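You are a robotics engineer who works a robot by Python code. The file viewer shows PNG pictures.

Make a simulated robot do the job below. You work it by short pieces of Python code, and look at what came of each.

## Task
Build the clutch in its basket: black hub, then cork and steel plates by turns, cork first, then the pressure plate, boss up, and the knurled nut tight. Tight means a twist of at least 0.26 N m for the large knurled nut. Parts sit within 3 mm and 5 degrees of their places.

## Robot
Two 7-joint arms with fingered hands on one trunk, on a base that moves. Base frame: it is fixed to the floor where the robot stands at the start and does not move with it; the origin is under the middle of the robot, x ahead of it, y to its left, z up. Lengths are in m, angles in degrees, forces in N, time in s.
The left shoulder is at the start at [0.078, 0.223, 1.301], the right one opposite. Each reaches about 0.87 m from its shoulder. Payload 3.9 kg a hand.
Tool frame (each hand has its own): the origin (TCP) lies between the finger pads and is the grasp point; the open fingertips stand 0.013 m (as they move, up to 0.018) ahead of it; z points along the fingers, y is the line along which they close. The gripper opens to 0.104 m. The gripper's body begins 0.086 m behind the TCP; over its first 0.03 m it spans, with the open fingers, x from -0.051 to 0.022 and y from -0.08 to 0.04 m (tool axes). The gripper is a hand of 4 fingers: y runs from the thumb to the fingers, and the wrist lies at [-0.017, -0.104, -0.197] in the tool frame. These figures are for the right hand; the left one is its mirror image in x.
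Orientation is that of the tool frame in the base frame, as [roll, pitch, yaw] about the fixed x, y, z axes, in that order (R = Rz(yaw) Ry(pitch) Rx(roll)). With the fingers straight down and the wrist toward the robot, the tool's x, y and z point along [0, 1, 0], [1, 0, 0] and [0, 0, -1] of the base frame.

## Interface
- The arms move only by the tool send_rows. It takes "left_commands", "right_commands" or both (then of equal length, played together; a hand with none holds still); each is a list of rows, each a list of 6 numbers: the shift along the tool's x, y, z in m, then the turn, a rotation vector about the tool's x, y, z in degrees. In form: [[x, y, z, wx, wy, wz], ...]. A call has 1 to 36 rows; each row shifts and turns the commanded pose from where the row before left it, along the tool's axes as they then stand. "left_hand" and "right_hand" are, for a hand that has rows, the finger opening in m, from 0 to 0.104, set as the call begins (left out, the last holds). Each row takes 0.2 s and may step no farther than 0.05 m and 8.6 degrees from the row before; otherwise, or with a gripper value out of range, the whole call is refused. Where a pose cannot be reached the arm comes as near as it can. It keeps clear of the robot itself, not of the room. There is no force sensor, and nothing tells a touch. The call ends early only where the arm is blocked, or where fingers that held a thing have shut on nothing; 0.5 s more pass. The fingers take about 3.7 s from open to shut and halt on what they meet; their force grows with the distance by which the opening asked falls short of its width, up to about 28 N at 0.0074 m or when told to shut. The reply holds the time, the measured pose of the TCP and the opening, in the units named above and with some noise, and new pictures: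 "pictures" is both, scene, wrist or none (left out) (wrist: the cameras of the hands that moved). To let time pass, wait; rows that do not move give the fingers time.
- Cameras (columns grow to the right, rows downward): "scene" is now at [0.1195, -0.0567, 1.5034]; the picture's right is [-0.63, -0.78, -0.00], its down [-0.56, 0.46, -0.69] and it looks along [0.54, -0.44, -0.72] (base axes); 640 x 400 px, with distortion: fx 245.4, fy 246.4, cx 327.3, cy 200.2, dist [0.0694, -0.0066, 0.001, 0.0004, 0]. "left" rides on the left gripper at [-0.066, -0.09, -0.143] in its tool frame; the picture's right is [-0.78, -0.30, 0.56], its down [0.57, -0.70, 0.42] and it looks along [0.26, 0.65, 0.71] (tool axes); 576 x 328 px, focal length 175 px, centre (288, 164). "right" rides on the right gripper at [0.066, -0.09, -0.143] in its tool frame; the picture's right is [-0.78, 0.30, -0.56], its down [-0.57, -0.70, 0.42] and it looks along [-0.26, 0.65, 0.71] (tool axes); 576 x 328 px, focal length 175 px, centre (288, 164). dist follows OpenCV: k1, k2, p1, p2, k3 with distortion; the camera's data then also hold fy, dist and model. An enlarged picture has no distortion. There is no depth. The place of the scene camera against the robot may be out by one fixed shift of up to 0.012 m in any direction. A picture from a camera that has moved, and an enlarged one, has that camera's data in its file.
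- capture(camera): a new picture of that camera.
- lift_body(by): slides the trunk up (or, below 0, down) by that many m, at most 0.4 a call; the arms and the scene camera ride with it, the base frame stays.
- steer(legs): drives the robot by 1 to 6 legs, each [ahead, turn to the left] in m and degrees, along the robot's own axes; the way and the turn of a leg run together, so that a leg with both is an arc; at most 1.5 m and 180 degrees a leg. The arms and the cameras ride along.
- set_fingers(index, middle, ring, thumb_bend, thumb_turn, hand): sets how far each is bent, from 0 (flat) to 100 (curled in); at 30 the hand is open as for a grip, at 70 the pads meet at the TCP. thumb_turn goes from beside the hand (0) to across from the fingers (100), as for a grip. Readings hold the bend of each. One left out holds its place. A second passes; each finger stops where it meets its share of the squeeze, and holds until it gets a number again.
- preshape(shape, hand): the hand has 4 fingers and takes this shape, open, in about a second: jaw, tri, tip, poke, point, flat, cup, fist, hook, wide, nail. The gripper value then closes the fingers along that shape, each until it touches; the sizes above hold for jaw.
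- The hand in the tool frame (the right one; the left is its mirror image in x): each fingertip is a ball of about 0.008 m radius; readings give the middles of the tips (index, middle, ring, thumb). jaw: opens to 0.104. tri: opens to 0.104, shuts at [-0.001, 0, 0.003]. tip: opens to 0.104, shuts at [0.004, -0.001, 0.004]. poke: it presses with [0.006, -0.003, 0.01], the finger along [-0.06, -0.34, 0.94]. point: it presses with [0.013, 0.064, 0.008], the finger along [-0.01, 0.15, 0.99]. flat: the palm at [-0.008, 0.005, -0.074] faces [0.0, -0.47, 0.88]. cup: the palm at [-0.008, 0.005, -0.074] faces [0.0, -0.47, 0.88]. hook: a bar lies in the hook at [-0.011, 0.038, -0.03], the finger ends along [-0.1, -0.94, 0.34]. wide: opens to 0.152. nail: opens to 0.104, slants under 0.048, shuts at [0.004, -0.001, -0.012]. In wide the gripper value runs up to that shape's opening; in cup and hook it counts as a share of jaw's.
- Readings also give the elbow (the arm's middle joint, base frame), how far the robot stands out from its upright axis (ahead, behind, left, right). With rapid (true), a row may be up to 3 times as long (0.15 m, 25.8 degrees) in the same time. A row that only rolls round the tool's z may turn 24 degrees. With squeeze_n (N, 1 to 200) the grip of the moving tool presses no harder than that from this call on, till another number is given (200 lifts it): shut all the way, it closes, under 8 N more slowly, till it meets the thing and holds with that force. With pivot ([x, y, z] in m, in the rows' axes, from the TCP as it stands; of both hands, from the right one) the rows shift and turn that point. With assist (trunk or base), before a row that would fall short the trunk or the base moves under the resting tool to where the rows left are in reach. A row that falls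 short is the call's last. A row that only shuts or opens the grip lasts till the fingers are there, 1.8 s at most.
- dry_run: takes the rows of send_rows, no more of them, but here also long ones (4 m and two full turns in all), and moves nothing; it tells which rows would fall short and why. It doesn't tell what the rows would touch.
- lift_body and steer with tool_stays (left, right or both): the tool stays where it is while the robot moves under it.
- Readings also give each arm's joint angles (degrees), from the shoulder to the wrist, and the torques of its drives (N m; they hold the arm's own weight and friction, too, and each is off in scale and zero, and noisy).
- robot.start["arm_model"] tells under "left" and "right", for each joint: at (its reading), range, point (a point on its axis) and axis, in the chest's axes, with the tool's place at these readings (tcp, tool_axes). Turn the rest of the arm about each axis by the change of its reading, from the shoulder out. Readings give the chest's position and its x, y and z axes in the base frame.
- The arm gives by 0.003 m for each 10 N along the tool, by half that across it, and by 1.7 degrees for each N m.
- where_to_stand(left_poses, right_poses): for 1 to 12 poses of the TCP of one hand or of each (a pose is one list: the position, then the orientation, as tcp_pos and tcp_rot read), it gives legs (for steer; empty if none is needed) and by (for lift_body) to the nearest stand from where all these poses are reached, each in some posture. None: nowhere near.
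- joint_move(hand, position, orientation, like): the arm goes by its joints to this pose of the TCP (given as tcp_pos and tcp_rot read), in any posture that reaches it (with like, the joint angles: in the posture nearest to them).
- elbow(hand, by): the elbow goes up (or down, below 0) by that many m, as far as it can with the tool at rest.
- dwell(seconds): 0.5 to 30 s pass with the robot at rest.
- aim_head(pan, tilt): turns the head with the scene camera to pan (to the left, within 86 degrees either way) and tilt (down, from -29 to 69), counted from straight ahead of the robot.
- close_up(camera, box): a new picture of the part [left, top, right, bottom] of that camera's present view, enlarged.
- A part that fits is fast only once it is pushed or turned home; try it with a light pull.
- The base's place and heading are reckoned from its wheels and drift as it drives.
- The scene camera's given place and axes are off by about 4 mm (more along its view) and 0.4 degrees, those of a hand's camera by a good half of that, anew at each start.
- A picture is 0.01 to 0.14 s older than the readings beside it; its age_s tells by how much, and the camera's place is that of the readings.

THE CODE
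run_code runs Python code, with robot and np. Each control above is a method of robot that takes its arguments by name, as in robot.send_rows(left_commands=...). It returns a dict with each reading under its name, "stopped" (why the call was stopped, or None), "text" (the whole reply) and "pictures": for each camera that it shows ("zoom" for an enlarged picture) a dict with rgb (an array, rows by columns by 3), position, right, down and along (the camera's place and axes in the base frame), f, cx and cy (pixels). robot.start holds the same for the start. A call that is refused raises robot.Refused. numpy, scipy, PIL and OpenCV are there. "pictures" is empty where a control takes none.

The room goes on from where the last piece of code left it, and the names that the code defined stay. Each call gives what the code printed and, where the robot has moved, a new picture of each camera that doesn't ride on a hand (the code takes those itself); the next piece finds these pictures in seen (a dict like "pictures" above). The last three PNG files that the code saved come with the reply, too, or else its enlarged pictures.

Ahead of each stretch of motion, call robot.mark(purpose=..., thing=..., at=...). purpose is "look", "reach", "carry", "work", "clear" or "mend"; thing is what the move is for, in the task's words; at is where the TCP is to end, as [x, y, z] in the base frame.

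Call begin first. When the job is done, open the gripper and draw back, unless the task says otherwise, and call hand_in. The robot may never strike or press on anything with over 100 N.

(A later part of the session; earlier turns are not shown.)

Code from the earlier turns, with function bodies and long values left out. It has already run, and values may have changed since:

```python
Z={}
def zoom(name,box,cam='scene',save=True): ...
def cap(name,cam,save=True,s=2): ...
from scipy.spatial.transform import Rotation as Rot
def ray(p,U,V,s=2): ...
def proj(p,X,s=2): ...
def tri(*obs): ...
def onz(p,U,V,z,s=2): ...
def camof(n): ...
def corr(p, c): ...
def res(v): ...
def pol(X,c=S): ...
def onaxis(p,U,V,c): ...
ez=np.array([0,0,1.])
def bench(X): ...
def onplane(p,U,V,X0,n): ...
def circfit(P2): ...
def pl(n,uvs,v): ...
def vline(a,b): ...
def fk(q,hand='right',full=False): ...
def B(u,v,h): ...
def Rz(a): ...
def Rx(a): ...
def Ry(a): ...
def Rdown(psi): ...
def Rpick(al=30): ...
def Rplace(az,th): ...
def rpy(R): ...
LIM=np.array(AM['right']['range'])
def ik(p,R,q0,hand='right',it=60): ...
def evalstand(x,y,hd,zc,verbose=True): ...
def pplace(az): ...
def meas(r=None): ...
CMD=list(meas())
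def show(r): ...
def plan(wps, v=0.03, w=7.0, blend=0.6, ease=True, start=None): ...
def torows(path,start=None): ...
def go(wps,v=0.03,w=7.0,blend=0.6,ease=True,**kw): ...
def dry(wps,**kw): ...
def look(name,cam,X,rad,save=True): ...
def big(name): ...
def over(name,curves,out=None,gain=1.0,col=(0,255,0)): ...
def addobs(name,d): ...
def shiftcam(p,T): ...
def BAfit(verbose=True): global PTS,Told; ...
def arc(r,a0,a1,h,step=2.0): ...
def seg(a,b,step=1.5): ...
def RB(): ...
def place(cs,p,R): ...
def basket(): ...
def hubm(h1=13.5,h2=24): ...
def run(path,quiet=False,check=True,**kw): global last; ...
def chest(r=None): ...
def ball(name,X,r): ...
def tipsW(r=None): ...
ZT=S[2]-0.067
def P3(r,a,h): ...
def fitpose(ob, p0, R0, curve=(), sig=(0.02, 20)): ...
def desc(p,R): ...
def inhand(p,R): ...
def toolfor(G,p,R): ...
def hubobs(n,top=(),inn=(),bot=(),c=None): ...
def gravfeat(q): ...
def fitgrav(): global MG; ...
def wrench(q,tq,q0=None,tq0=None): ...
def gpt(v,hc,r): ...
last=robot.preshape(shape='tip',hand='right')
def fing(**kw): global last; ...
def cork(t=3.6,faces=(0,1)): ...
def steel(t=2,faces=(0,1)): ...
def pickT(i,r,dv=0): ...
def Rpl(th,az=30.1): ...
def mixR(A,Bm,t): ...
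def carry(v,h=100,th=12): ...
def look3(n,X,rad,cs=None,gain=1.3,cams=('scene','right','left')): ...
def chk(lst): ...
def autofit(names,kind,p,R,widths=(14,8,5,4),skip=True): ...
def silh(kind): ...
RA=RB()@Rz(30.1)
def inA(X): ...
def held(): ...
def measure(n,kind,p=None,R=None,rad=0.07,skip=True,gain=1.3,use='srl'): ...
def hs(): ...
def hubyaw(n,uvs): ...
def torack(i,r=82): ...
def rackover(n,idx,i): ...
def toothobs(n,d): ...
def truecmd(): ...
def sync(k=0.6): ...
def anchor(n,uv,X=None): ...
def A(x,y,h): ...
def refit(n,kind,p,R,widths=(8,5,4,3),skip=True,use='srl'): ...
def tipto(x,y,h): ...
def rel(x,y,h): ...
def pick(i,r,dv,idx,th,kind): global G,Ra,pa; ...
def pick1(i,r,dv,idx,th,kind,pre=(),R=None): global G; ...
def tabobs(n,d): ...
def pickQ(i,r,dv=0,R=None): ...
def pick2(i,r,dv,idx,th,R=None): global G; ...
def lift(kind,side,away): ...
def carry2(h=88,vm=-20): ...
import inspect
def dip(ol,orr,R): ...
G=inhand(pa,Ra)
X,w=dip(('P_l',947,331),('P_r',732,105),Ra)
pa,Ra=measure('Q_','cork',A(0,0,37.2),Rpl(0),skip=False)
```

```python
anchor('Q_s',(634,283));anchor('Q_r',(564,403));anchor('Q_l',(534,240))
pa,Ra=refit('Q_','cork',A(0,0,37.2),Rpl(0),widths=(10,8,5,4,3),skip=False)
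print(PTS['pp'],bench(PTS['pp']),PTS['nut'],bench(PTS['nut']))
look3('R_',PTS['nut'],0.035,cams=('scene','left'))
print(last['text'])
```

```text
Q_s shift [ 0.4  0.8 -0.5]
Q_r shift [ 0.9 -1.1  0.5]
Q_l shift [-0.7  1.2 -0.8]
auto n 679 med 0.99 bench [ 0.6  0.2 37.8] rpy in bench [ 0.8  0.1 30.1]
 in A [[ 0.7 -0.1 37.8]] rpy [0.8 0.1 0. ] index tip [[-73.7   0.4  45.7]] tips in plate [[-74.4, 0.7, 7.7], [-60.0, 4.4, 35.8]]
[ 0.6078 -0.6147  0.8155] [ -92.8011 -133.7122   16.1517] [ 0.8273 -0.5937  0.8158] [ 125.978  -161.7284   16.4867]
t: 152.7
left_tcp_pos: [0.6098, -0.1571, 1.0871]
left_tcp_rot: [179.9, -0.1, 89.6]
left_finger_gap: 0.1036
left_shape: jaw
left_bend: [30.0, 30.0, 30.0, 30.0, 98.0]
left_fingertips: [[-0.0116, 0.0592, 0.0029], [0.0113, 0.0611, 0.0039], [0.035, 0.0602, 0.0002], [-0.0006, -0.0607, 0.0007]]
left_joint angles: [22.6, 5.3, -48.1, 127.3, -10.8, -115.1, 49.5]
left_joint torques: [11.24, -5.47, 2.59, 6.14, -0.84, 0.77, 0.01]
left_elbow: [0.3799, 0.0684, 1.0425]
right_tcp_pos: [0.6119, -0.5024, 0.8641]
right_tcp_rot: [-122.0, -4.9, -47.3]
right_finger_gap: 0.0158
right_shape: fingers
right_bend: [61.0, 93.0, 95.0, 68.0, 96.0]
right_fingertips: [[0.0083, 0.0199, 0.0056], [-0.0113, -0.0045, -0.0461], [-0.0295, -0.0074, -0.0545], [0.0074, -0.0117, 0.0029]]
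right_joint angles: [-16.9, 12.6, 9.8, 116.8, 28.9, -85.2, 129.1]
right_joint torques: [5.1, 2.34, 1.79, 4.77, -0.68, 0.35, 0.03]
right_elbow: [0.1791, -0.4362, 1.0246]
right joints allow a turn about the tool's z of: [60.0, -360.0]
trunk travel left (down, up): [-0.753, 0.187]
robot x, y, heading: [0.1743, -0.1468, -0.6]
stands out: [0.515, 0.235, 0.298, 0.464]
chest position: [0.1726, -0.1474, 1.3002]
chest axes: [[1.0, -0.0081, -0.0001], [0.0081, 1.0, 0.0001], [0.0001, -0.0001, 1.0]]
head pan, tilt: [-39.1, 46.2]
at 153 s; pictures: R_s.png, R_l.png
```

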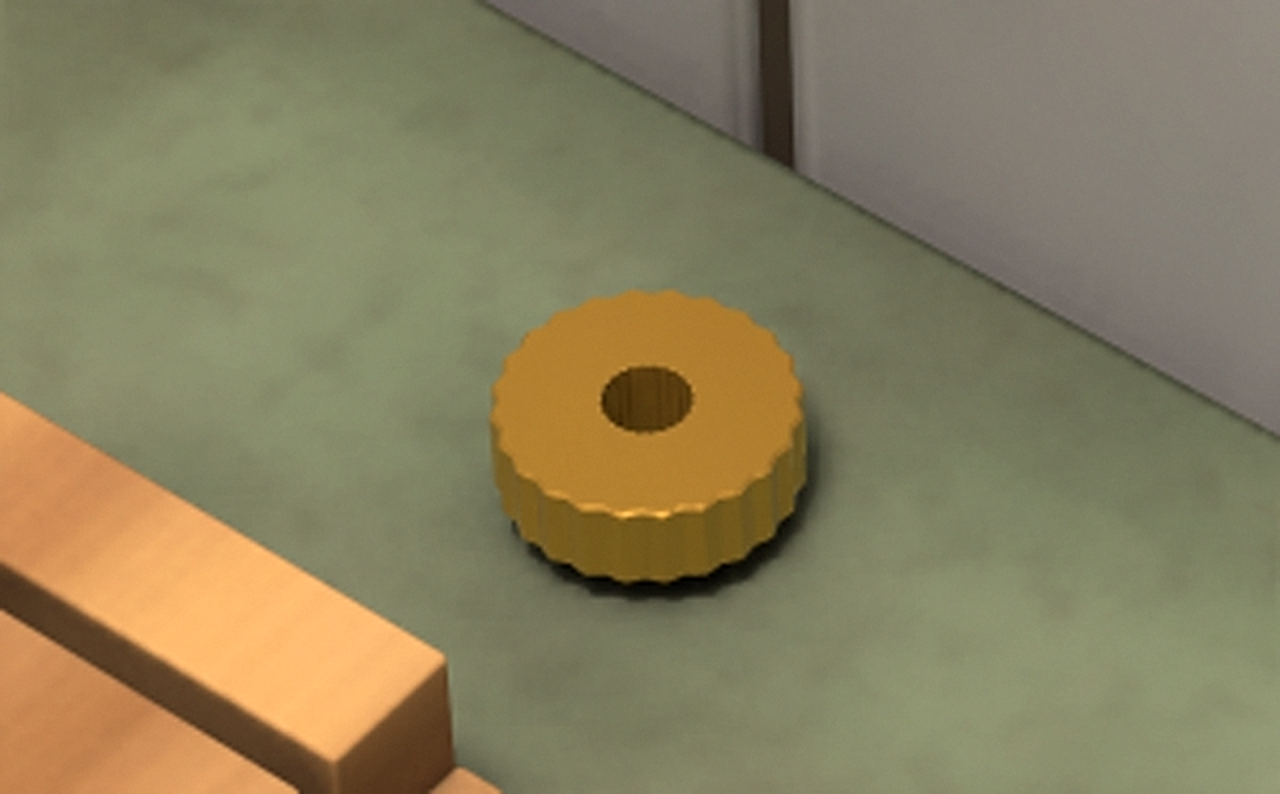

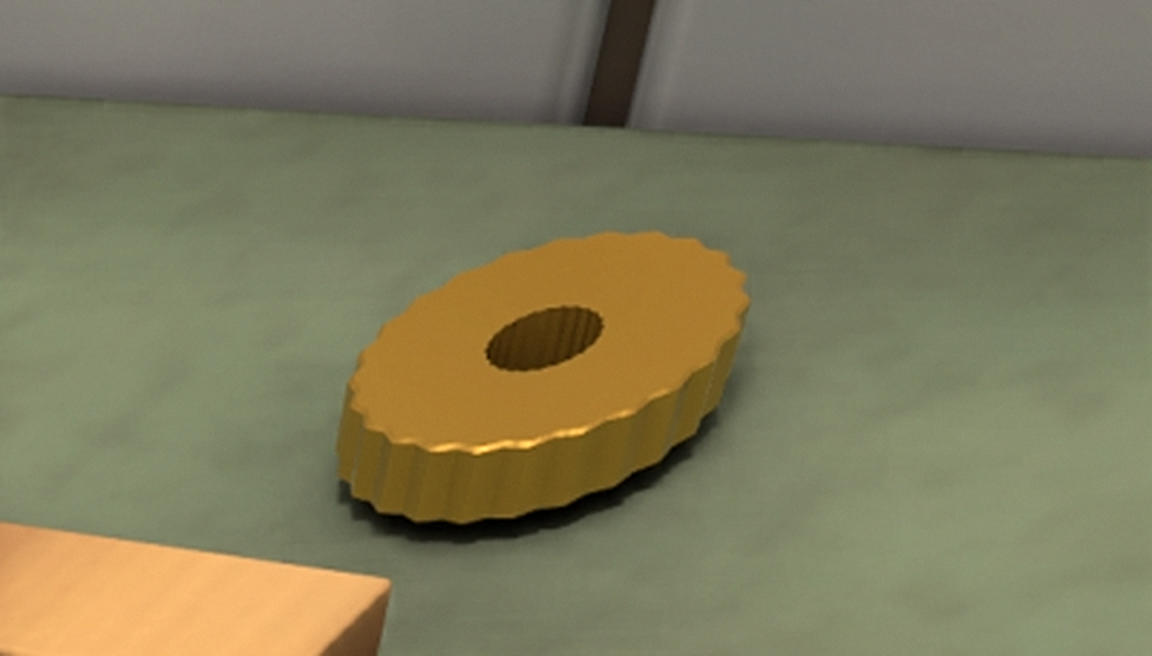

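```python
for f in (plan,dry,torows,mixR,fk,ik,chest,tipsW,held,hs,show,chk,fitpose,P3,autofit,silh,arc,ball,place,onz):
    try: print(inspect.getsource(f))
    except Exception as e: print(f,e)
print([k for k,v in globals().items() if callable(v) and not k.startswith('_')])
look3('R_',PTS['pp'],0.07,cams=('scene','left'))
```

```text
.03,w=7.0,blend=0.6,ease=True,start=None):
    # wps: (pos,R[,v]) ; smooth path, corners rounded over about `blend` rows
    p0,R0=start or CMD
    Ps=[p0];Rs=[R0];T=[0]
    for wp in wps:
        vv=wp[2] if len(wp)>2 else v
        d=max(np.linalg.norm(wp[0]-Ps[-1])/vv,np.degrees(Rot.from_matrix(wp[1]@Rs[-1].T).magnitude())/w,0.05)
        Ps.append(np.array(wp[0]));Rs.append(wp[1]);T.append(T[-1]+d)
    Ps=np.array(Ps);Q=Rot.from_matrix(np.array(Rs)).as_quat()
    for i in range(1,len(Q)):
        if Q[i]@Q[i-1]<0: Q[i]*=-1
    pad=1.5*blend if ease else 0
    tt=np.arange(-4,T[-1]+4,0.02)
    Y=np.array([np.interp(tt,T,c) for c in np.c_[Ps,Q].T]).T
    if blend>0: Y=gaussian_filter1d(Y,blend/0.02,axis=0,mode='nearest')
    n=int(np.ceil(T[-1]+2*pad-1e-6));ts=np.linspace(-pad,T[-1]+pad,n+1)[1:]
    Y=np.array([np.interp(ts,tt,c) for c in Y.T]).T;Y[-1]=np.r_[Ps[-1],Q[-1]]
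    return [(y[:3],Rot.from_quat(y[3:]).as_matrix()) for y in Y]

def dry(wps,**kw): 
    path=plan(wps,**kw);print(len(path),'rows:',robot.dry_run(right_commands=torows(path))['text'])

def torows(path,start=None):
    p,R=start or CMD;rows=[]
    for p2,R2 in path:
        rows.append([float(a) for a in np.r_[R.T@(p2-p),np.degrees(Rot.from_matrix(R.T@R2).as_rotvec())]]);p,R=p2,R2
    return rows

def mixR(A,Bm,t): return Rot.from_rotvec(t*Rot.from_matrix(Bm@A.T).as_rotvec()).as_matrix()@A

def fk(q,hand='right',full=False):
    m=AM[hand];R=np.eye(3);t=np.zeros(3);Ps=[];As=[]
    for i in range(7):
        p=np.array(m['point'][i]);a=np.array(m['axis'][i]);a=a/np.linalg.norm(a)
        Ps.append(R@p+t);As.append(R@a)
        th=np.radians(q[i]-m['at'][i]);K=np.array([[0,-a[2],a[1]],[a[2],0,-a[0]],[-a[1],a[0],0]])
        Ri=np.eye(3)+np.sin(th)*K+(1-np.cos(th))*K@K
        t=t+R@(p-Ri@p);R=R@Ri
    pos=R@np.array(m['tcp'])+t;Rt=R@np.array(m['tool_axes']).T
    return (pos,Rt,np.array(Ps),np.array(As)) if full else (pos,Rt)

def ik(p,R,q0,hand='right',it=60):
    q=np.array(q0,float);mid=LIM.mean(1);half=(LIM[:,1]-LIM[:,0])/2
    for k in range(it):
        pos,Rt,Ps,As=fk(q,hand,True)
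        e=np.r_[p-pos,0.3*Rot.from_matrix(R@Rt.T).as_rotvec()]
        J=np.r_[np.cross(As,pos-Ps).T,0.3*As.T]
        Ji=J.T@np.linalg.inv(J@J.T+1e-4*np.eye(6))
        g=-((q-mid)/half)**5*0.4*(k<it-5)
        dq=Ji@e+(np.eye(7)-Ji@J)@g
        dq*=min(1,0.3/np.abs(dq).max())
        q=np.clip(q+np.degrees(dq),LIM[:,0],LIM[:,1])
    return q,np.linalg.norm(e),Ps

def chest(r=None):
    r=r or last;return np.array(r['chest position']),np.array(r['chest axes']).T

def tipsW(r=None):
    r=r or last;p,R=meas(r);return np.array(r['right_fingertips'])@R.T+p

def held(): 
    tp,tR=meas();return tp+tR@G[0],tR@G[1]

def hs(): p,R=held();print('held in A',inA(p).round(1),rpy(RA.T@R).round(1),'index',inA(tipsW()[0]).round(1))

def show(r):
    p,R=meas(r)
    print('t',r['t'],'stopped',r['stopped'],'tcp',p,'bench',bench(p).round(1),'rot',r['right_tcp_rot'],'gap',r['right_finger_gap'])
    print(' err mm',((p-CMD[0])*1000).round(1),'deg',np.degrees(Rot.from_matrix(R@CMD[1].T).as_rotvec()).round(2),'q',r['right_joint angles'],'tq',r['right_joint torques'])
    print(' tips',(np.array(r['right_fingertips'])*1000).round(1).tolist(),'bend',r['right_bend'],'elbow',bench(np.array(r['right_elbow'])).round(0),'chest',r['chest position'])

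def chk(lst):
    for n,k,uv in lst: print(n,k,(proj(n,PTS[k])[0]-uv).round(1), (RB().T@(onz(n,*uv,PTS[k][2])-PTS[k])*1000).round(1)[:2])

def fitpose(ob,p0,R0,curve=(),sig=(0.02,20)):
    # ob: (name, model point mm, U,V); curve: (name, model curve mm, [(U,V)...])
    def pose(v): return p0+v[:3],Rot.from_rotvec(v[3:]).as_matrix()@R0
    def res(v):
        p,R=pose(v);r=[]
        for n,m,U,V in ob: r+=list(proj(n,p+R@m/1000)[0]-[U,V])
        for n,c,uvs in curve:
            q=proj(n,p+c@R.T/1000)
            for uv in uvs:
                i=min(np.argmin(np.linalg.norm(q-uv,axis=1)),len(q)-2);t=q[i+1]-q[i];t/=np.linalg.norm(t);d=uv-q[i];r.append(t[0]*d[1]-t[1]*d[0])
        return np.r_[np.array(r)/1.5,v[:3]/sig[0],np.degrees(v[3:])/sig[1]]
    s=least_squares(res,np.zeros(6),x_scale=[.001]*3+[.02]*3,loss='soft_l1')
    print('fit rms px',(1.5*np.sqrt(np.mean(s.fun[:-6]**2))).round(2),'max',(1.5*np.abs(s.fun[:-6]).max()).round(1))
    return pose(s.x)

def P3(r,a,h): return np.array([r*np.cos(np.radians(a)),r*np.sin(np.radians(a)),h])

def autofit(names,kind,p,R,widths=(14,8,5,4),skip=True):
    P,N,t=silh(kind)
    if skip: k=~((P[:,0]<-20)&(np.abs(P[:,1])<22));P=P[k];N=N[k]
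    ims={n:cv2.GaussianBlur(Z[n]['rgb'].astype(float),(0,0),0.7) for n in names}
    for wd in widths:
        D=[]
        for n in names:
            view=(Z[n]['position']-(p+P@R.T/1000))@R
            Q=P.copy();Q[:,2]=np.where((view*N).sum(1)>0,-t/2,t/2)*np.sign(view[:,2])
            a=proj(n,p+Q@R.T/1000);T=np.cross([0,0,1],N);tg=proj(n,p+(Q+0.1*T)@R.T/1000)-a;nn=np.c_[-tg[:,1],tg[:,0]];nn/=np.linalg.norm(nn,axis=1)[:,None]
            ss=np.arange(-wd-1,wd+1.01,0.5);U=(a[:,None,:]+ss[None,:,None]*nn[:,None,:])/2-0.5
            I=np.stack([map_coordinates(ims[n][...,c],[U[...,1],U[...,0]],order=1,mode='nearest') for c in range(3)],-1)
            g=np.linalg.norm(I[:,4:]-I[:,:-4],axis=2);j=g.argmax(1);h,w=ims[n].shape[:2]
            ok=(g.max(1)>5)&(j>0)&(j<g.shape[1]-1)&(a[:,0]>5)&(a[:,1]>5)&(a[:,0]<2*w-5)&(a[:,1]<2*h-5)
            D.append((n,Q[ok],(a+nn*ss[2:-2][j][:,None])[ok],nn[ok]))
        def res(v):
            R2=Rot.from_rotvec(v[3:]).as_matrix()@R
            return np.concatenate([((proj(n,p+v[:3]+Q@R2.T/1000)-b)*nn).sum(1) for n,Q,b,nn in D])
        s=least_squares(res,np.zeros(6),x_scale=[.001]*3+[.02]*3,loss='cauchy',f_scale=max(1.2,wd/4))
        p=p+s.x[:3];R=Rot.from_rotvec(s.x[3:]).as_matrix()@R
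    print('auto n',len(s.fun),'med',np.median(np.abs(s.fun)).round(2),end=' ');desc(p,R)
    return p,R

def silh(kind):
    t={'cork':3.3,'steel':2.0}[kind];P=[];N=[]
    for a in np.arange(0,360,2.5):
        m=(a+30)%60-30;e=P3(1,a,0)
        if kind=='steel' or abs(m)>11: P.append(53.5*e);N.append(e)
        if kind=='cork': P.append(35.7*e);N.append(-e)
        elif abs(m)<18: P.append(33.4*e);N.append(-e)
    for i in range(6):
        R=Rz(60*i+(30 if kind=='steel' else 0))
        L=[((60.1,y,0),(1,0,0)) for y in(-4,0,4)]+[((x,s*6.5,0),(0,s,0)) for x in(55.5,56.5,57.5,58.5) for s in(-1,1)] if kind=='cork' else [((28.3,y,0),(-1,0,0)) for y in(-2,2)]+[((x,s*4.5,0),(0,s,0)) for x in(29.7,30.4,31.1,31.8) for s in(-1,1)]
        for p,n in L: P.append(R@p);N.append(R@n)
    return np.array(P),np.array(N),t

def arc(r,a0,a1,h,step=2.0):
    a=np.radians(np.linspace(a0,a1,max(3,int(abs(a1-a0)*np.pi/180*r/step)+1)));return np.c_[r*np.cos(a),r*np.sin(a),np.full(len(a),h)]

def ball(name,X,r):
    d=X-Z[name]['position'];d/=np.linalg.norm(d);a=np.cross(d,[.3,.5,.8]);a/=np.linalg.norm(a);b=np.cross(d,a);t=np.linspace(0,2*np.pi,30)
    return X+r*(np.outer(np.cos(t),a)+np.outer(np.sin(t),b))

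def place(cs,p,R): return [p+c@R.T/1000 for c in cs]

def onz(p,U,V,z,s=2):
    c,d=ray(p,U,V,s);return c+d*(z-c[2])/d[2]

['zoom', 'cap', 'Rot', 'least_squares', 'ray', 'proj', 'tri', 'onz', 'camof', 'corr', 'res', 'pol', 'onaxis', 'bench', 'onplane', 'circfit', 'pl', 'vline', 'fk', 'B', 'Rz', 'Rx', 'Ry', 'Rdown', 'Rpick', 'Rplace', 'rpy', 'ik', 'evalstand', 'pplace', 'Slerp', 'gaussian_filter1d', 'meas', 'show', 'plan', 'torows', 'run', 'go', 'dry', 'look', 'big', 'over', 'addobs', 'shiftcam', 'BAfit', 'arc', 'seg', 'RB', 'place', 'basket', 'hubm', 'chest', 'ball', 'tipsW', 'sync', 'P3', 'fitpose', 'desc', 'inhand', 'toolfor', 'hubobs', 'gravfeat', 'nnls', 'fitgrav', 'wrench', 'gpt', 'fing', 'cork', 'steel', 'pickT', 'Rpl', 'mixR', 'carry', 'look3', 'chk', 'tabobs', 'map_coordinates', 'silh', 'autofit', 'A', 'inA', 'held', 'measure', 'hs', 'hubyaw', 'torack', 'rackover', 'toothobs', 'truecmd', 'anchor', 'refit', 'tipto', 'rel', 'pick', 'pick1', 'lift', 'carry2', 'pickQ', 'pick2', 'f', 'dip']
at 153 s; pictures: R_s.png, R_l.png
```

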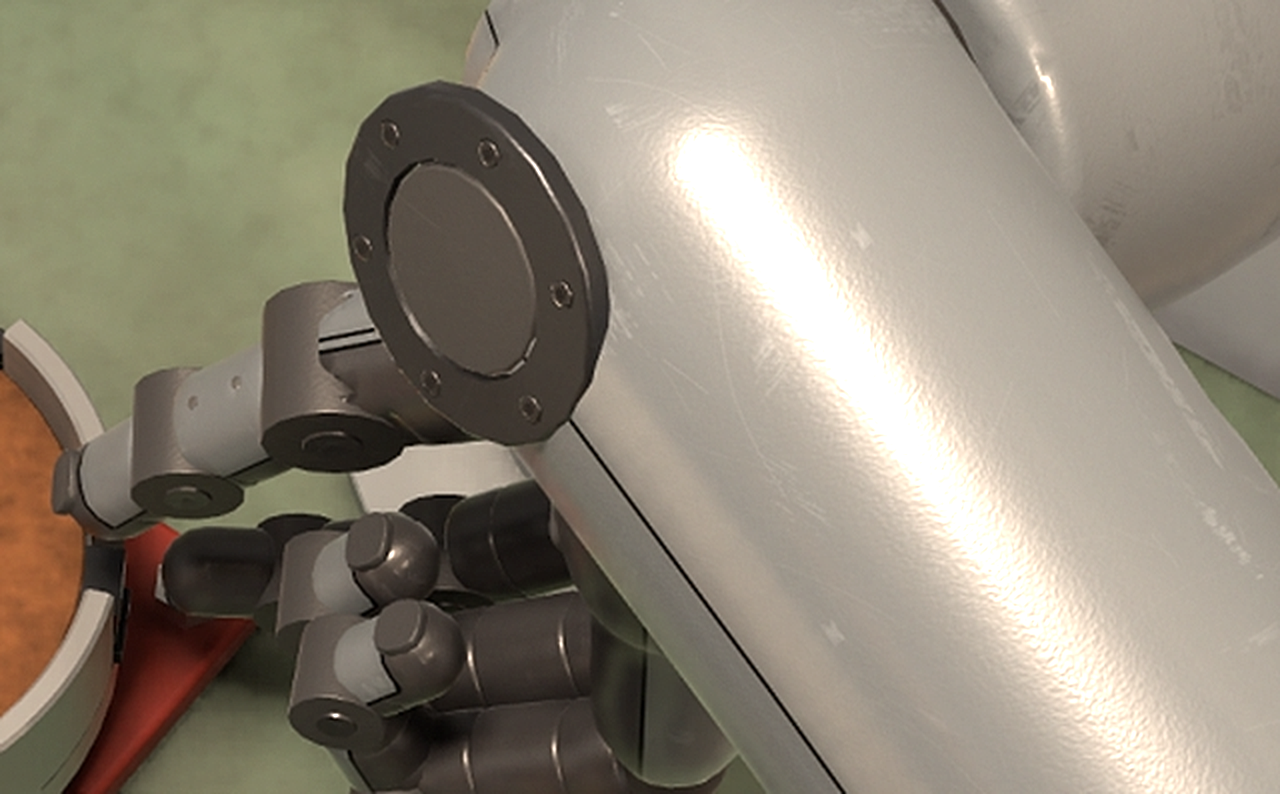

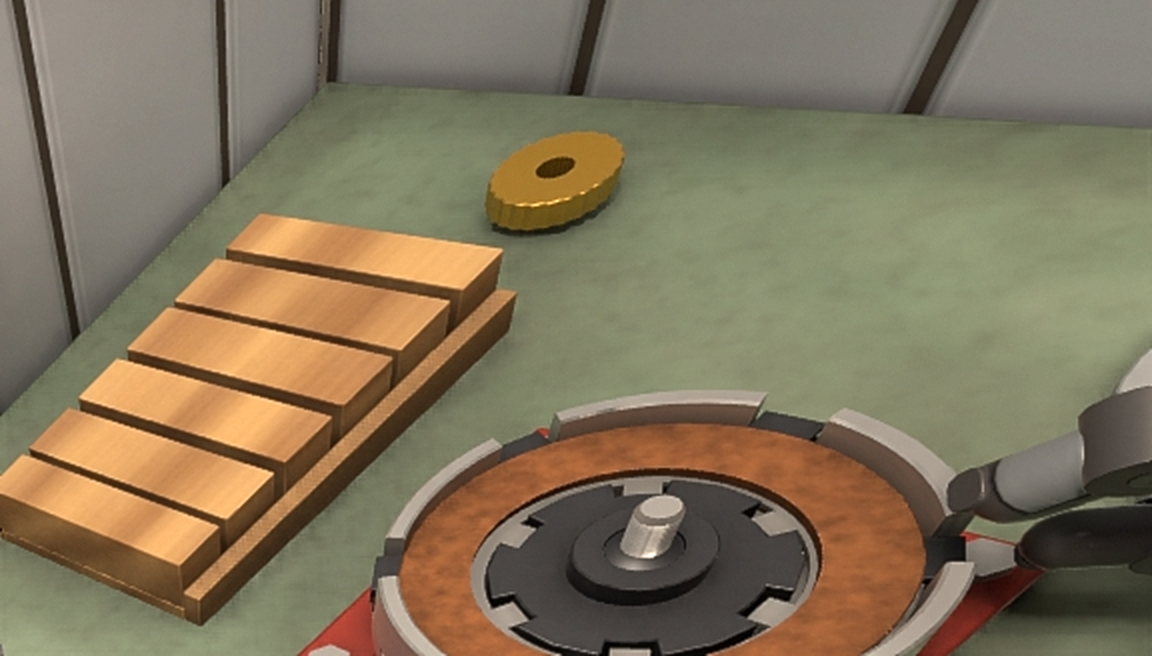

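```python
print(LIM)
print([k for k in Z.keys()])
def sim(path,q=None,every=2,pr=True):
    cp,cR=chest();q=np.array(last['right_joint angles']) if q is None else q
    for i,(p,R) in enumerate(path):
        q,e,Ps=ik(cR.T@(p-cp),cR.T@R,q,it=12)
        if pr and (i%every==0 or i==len(path)-1):
            W=Ps@cR.T+cp
            print(i,'tcp',bench(p).round(0),'wrist',bench(p+R@[-.017,-.104,-.197]).round(0),'cam',bench(p+R@[.066,-.09,-.143]).round(0),'elb',bench(W[3]).round(0),'q',q.round(0),round(e*1000,1))
    return q
PP=PTS['pp'].copy()
Rg=Rdown(-30)
print(np.degrees(Rot.from_matrix(Rg@CMD[1].T).as_rotvec())@RB())
wps=[(CMD[0]+RA@np.array([-.004,0,.025]),CMD[1]),(B(-75,-50,130),mixR(CMD[1],Rg,0.5)),(B(-93,-105,110),Rg)]
q=sim(plan(wps))
```

```text
[[ -66.  170.]
 [ -23.  147.]
 [-147.  147.]
 [   2.  144.]
 [-164.  164.]
 [-115.  115.]
 [-172.  172.]]
['rack0', 'basket0', 'hub0', 'r0', 'l0', 's0', 'r_basket0', 'r_rack0', 'l_basket0', 'hand0', 'r_hub0', 's_mid0', 'r_mid0', 'l_mid0', 'l_rack0', 'rackA', 'rackB', 'r_rackA', 'r_floor', 'l_floor', 'A_scene', 'A_right', 'A_left', 'B_s', 'B_r', 'B_h', 'r1', 'C_s', 'C_r', 'D_r', 'E_r', 'E_s', 'E_l', 'F_r', 'F_s', 'F_l', 'r2', 'G_r', 'G_l', 'H_r', 'I_s', 'I_r', 'I_l', 'I_r2', 'J_s', 'J_r', 'J_l', 'K_s', 'K_r', 'K_l', 'L_r', 'M_s', 'M_l', 'N_s', 'N_r', 'N_l', 'O_s', 'O_r', 'O_l', 'O_r2', 'O_l2', 'P_s', 'P_r', 'P_l', 'Q_s', 'Q_r', 'Q_l', 'L_l', 'L_s', 'R_s', 'R_l']
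[-68.2286   5.5746 105.6071]
0 tcp [-64. -26.  71.] wrist [-178.  -52.  262.] cam [-101. -107.  229.] elb [-468.  139.  223.] q [-16.  11.  11. 118.  28. -87. 128.] 0.0
2 tcp [-68. -30.  94.] wrist [-177.  -55.  287.] cam [ -95. -103.  258.] elb [-474.  121.  228.] q [-16.  15.  10. 121.  29. -89. 124.] 0.0
4 tcp [-70. -35. 103.] wrist [-172.  -56.  300.] cam [-82. -90. 275.] elb [-485.   90.  241.] q [-17.  23.   8. 122.  30. -88. 117.] 0.0
6 tcp [-71. -40. 112.] wrist [-168.  -55.  313.] cam [-73. -73. 291.] elb [-495.   57.  259.] q [-18.  30.   5. 123.  31. -85. 110.] 0.0
8 tcp [-73. -45. 121.] wrist [-166.  -52.  324.] cam [-68. -54. 302.] elb [-504.   28.  281.] q [-19.  38.   3. 124.  32. -82. 103.] 0.0
10 tcp [-75. -51. 128.] wrist [-165.  -50.  333.] cam [-69. -36. 309.] elb [-510.    3.  304.] q [-20.  45.   1. 125.  32. -78.  96.] 0.0
12 tcp [-79. -62. 125.] wrist [-168.  -53.  330.] cam [-76. -23. 303.] elb [-516.  -13.  324.] q [-22.  51.  -1. 125.  31. -72.  87.] 0.0
14 tcp [-83. -74. 121.] wrist [-172.  -56.  325.] cam [-89. -12. 291.] elb [-521.  -24.  341.] q [-23.  55.  -2. 124.  29. -66.  77.] 0.0
16 tcp [-87. -86. 117.] wrist [-179.  -60.  319.] cam [-106.   -5.  278.] elb [-526.  -32.  355.] q [-25.  58.  -3. 123.  26. -60.  67.] 0.0
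18 tcp [-91. -98. 112.] wrist [-187.  -64.  311.] cam [-126.   -2.  262.] elb [-531.  -37.  368.] q [-27.  60.  -4. 122.  24. -54.  57.] 0.0
20 tcp [ -93. -105.  110.] wrist [-192.  -68.  307.] cam [-138.   -3.  253.] elb [-534.  -38.  372.] q [-28.  61.  -4. 121.  23. -50.  52.] 0.0
at 153 s; pictures: none, as the robot has not moved
```

```python
robot.mark(purpose='reach',thing='pressure plate',at=list(map(float,PP+ez*0.002)))
wps=[(CMD[0]+RA@np.array([-.004,0,.025]),CMD[1]),(B(-78,-60,112),mixR(CMD[1],Rg,0.45)),(B(-94,-130,72),Rg)]
go(wps,right_hand=0.104)
last=robot.preshape(shape='tri',hand='right');show(last)
ppm=lambda:[arc(54,0,360,4,4),arc(24,0,360,16,3),arc(5.7,0,360,16,2),arc(24,0,360,4,5)]
look3('R_',PP-ez*0.008,0.07,cs=place(ppm(),PP-ez*0.016,np.eye(3)))
```

```text
EXTRA ["right joints allow a turn about the tool's z of: [200.0, -30.0]"]
t 157.2 stopped None tcp [ 0.6057 -0.6118  0.871 ] bench [ -94.2 -130.4   71.7] rot [-179.6, 0.0, 72.9] gap 0.0982
 err mm [-0.1 -0.4 -0.3] deg [0.12 0.38 0.13] q [-24.9, 54.7, -5.0, 113.0, 23.1, -46.9, 43.6] tq [4.69, 6.56, 5.79, 2.87, -1.02, 0.67, 0.04]
 tips [[12.2, 57.9, 3.1], [-11.3, -4.5, -46.1], [-29.5, -7.4, -54.5], [0.6, -60.2, 0.9]] bend [32.0, 93.0, 95.0, 30.0, 98.0] elbow [-523.  -23.  345.] chest [0.1725, -0.1475, 1.3001]
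t 158.1 stopped None tcp [ 0.6058 -0.6118  0.8708] bench [ -94.1 -130.4   71.5] rot [-179.7, -0.1, 72.7] gap 0.103
 err mm [ 0.  -0.4 -0.5] deg [ 0.18  0.26 -0.07] q [-24.8, 54.6, -5.0, 112.9, 23.2, -46.9, 43.6] tq [4.48, 6.29, 6.12, 2.99, -1.17, 0.65, 0.08]
 tips [[11.8, 58.6, 3.5], [-11.1, 55.9, 4.8], [-29.5, -7.4, -54.5], [0.6, -60.2, 0.9]] bend [30.0, 33.0, 95.0, 30.0, 98.0] elbow [-527.  -21.  341.] chest [0.1726, -0.1474, 1.3001]
at 158 s; pictures: scene, R_s.png, R_r.png, R_l.png
```

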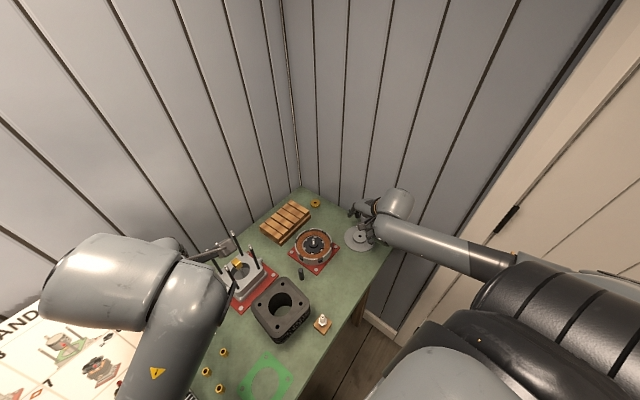

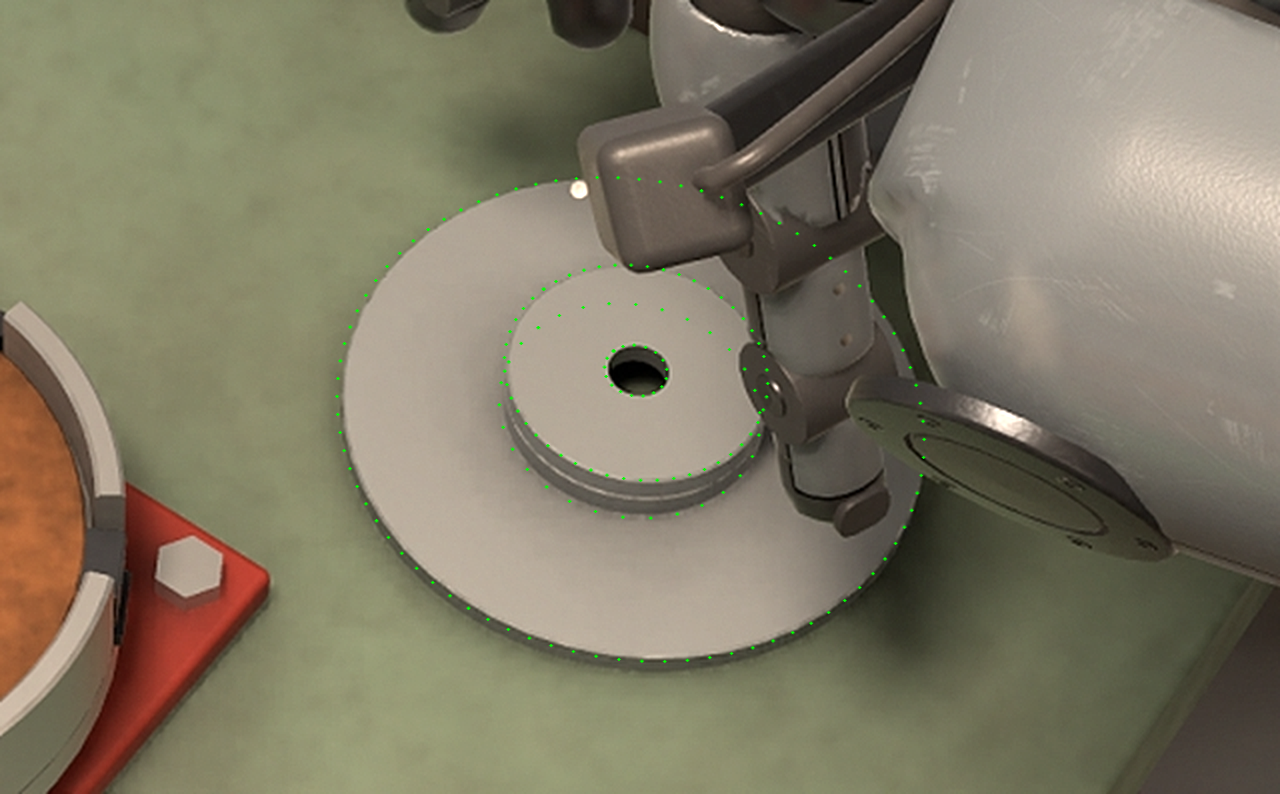

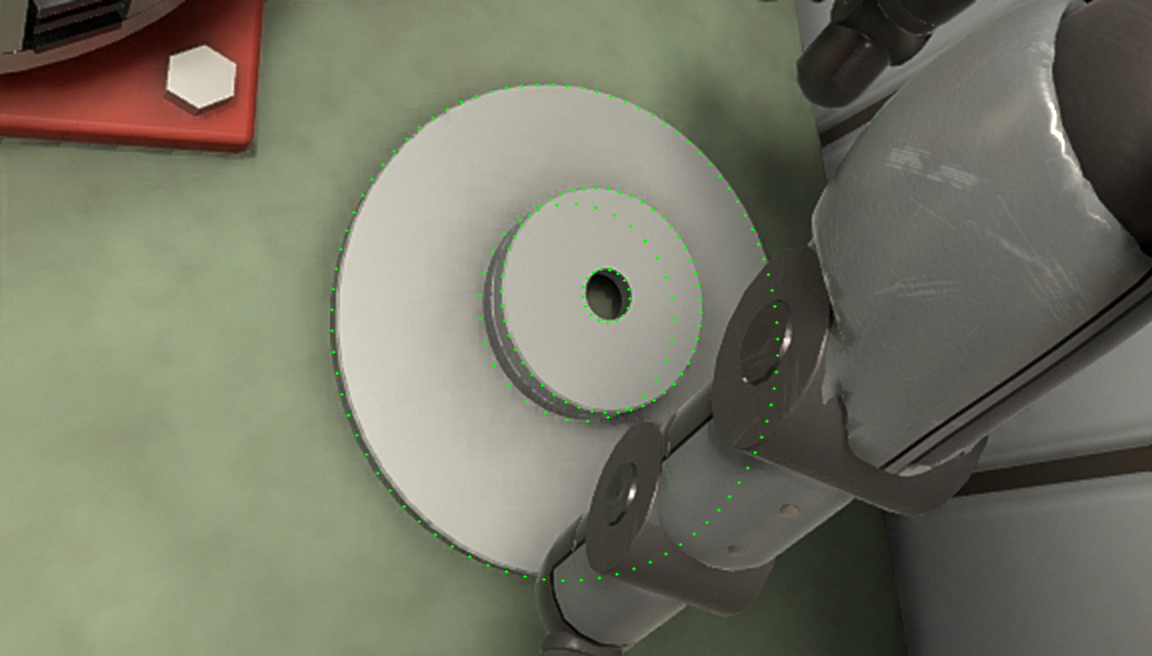

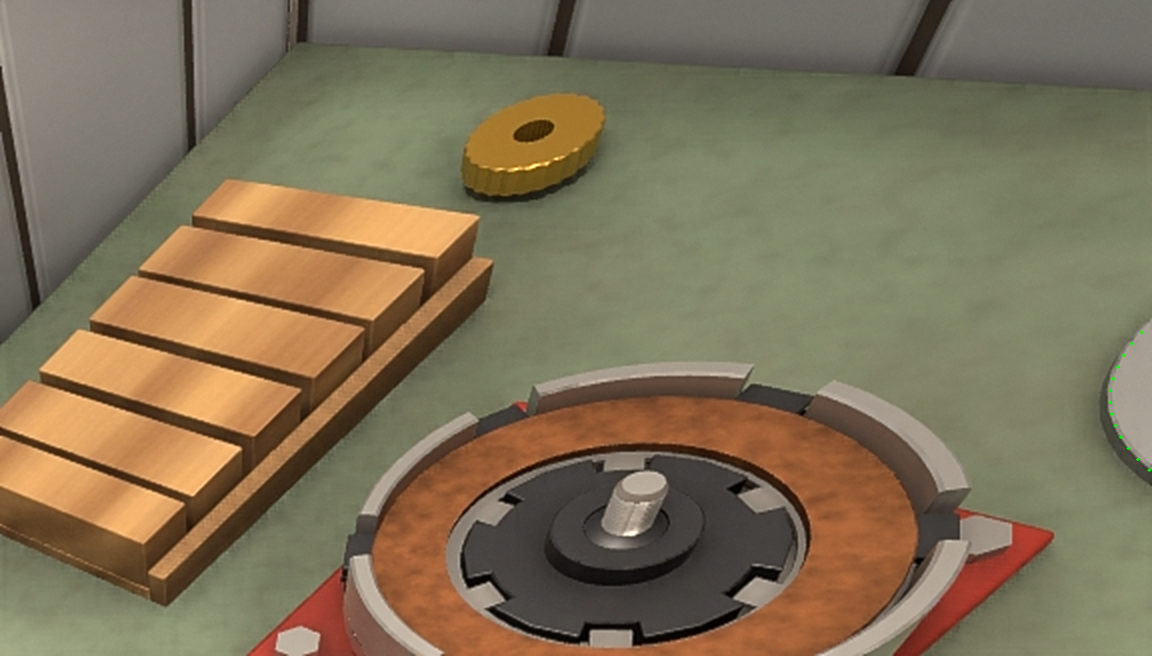

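```python
for c in ('scene','right'):
    look('S_'+c[0],c,PP-ez*0.005,0.032,save=False)
    over('S_'+c[0],place([arc(23.7,0,360,16,3),arc(5.7,0,360,16,2),arc(23.7,0,360,5,3),arc(5.7,0,360,11,2)],PP-ez*0.016,np.eye(3)),gain=1.3)
```

```text
at 158 s; pictures: S_s.png, S_r.png
```

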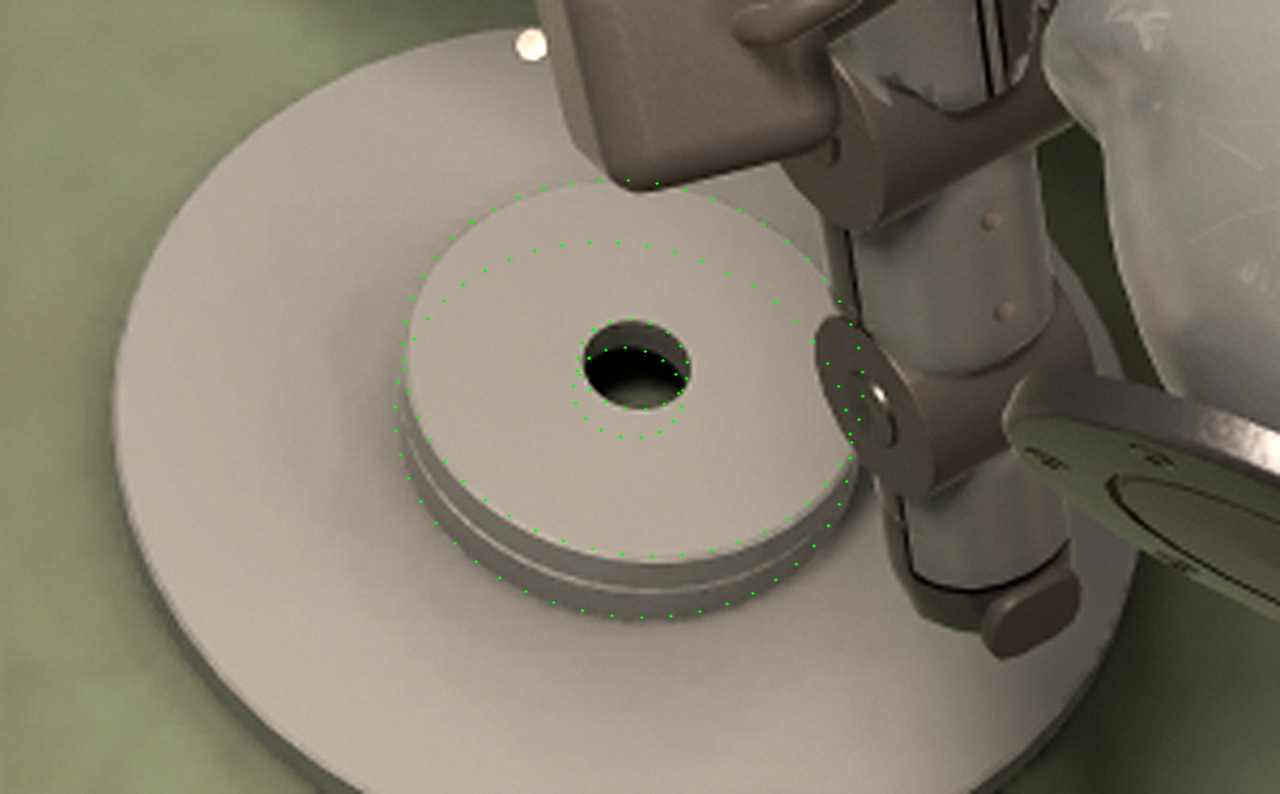

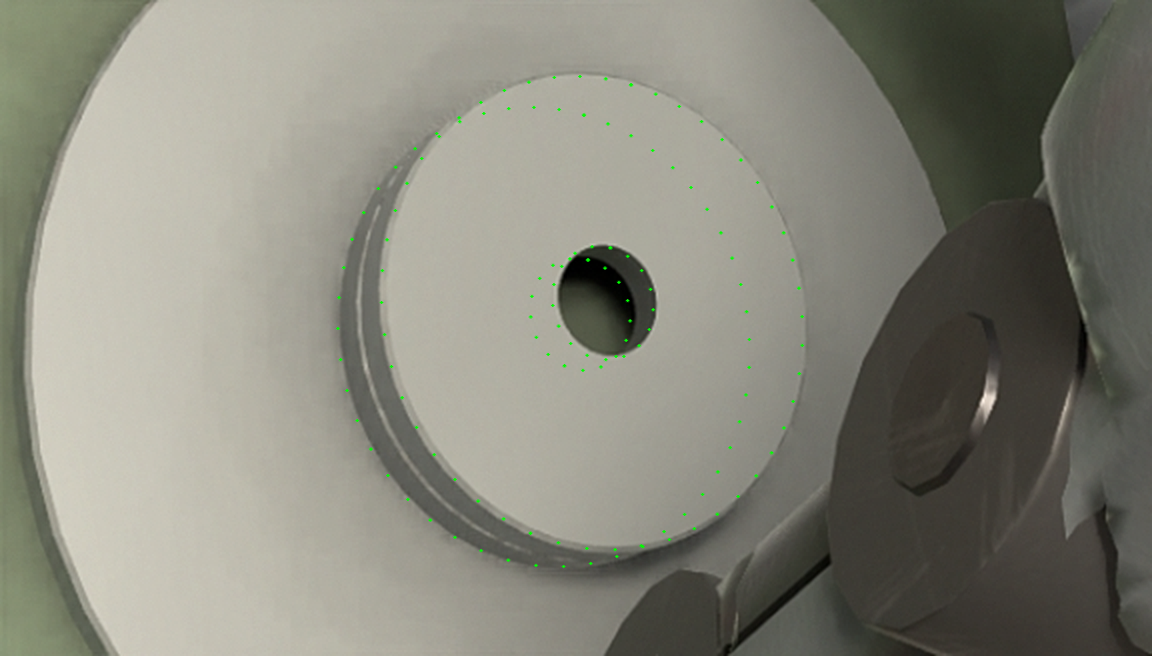

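```python
X,e=tri(('S_s',637.5,365),('S_r',607.5,300));print(bench(X),e)
for n,uv in (('S_s',(637.5,365)),('S_r',(607.5,300))): print([bench(onz(n,*uv,ZT+h/1000)).round(1) for h in(15,16)])
PP=X
sync(0.6)
u,v,_=bench(PP)
go([(B(u,v,50),Rg),(B(u,v,29),Rg)],v=0.007,right_hand=0.06)
print([bench(t).round(1) for t in tipsW()])
for c in ('scene','right'):
    n='T_'+c[0];look(n,c,PP-ez*0.002,0.05,save=False)
    over(n,place([arc(23.7,0,360,0,3),arc(5.7,0,360,0,2)],PP,np.eye(3))+[ball(n,t,0.008) for t in tipsW()[[0,1,3]]],gain=1.3)
```

```text
[ -91.8612 -136.3427   12.3855] [0.0002 0.0002]
[array([ -92.8, -134.7,   15. ]), array([ -93.1, -134. ,   16. ])]
[array([ -92.3, -134.8,   15. ]), array([ -92.5, -134.3,   16. ])]
cmd - meas at tips (mm) [[0.4, 0.8, 1.0], [0.3, 0.8, 1.3], [0.1, -0.1, -0.3], [-0.0, -0.3, -0.2]]
EXTRA ["right joints allow a turn about the tool's z of: [190.0, -30.0]"]
t 160.2 stopped None tcp [ 0.6087 -0.6173  0.8287] bench [ -92.5 -136.4   29.4] rot [179.9, 0.0, 72.8] gap 0.0603
 err mm [-0.6 -0.2  0.4] deg [-0.03 -0.1   0.03] q [-22.0, 51.4, -9.2, 105.4, 19.4, -41.7, 43.2] tq [4.94, 6.48, 5.57, 3.22, -1.14, 0.69, 0.05]
 tips [[9.8, 37.8, 4.7], [-11.0, 37.5, 4.0], [-29.5, -7.4, -54.5], [-0.5, -39.0, 3.0]] bend [47.0, 47.0, 95.0, 47.0, 99.0] elbow [-515.  -14.  326.] chest [0.1724, -0.1474, 1.3003]
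[array([ -54.8, -146.8,   24.7]), array([ -65.5, -164.7,   25.4]), array([-113.7, -158.2,   83.9]), array([-126.5, -117.4,   26.3])]
at 160 s; pictures: scene, T_s.png, T_r.png
```

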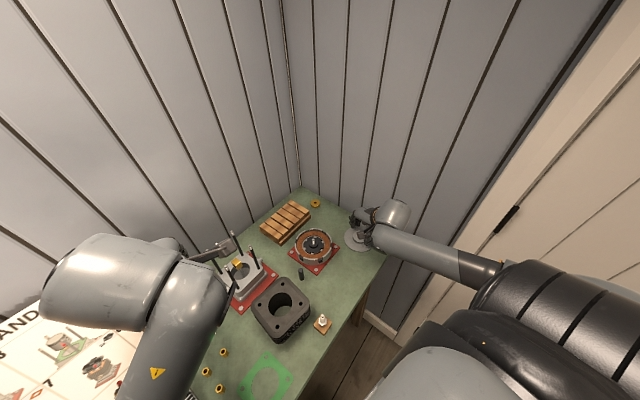

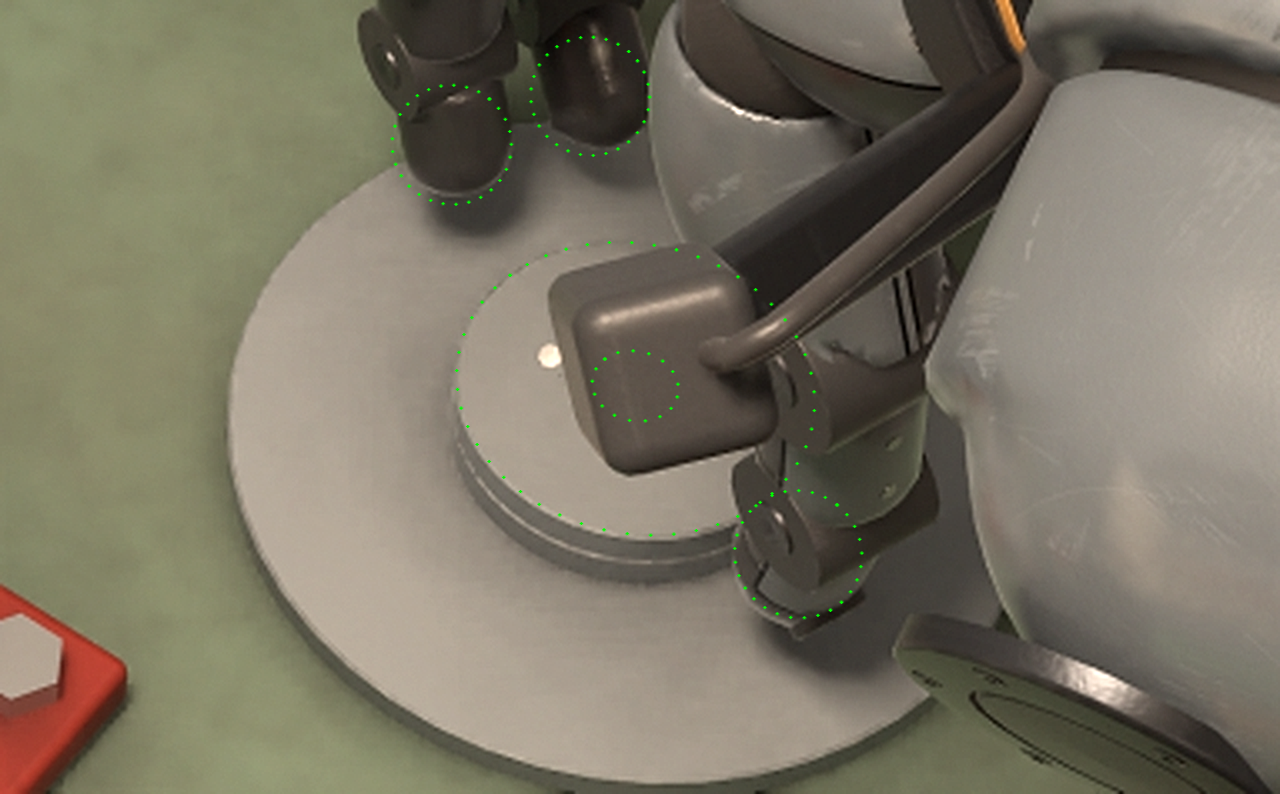

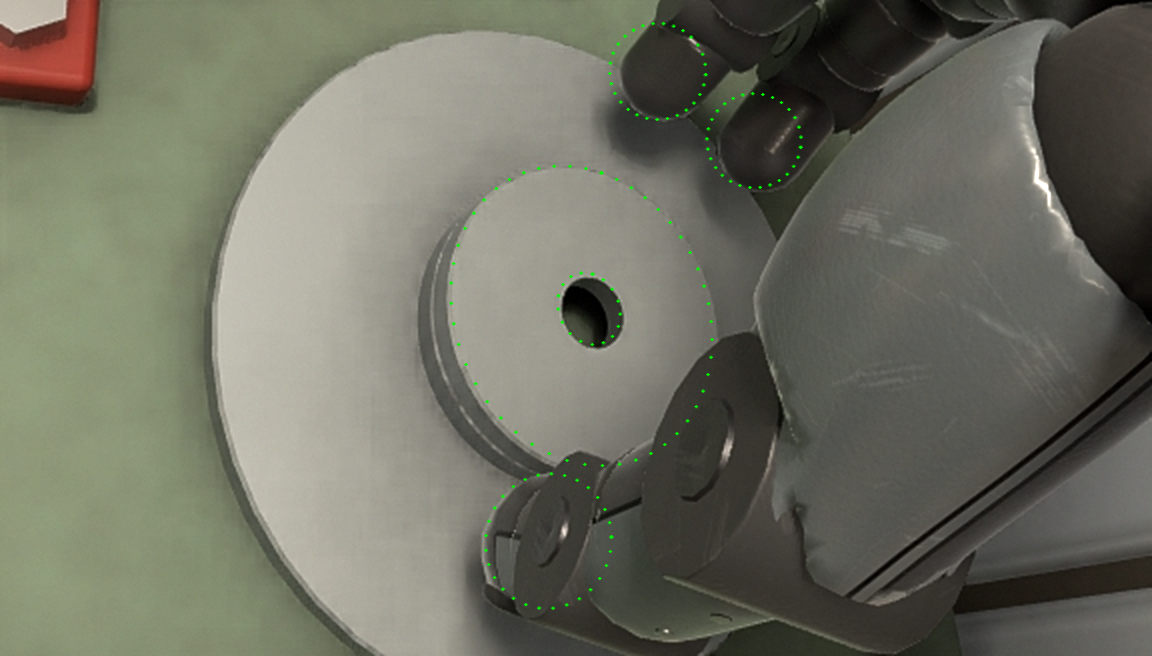

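```python
PP=B(-92.3,-135.3,14)
Tt=np.array([[9.2,30,5.1],[-11,30,4.0],[-0.5,-32,3.3]])/1000
n=np.cross(Tt[0]-Tt[2],Tt[1]-Tt[2]);n/=np.linalg.norm(n);n*=np.sign(n[2]);print(n)
lev=Rot.from_rotvec(0.85*np.cross(n,[0,0,1])).as_matrix()
Rg2=Rg@lev
ctr=np.array([-0.7,-0.3,3.9])/1000
tgt=B(-92.3,-135.3,12.0)-Rg2@ctr
print([bench(tgt+Rg2@t).round(1) for t in Tt])
q0,tq0=last['right_joint angles'],last['right_joint torques']
sync(0.6)
go([(tgt,Rg2)],v=0.004)
print([bench(t).round(1) for t in tipsW()]);print(wrench(last['right_joint angles'],last['right_joint torques'],q0,tq0))
for c in ('scene','right'):
    n='T_'+c[0];look(n,c,PP-ez*0.002,0.05,save=False)
    over(n,place([arc(23.7,0,360,0,3),arc(5.7,0,360,0,2)],PP,np.eye(3)),gain=1.3)
```

```text
[-0.0544 -0.0205  0.9983]
[array([ -61.1, -141.9,   11.8]), array([ -71.2, -159.4,   12. ]), array([-119.7, -119.3,   12.1])]
cmd - meas at tips (mm) [[0.9, 0.7, 0.2], [1.2, 0.4, -0.6], [0.8, -0.1, -1.1], [1.0, 1.0, -0.6]]
EXTRA ["right joints allow a turn about the tool's z of: [190.0, -30.0]"]
t 161.6 stopped None tcp [ 0.6085 -0.6158  0.8184] bench [ -92.3 -134.9   19.1] rot [179.0, -2.5, 73.0] gap 0.0603
 err mm [-0.5 -0.   3.1] deg [-0.14  0.04  0.21] q [-22.0, 50.4, -9.4, 103.1, 20.8, -37.6, 42.4] tq [3.59, 6.22, 3.77, 2.3, -0.63, 0.35, 0.01]
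 tips [[9.8, 37.8, 4.7], [-11.0, 37.5, 4.0], [-29.5, -7.4, -54.5], [-0.5, -39.0, 3.0]] bend [47.0, 47.0, 95.0, 47.0, 100.0] elbow [-516.   -6.  322.] chest [0.1725, -0.1467, 1.3003]
[array([ -54.5, -145.1,   15.5]), array([ -65.1, -163. ,   15.2]), array([-115.4, -158.4,   72.1]), array([-126.3, -115.9,   15.4])]
(array([-0.1123,  0.1612,  3.2294]), array([-0.297 , -0.2214, -0.1384]))
at 162 s; pictures: scene, T_s.png, T_r.png
```

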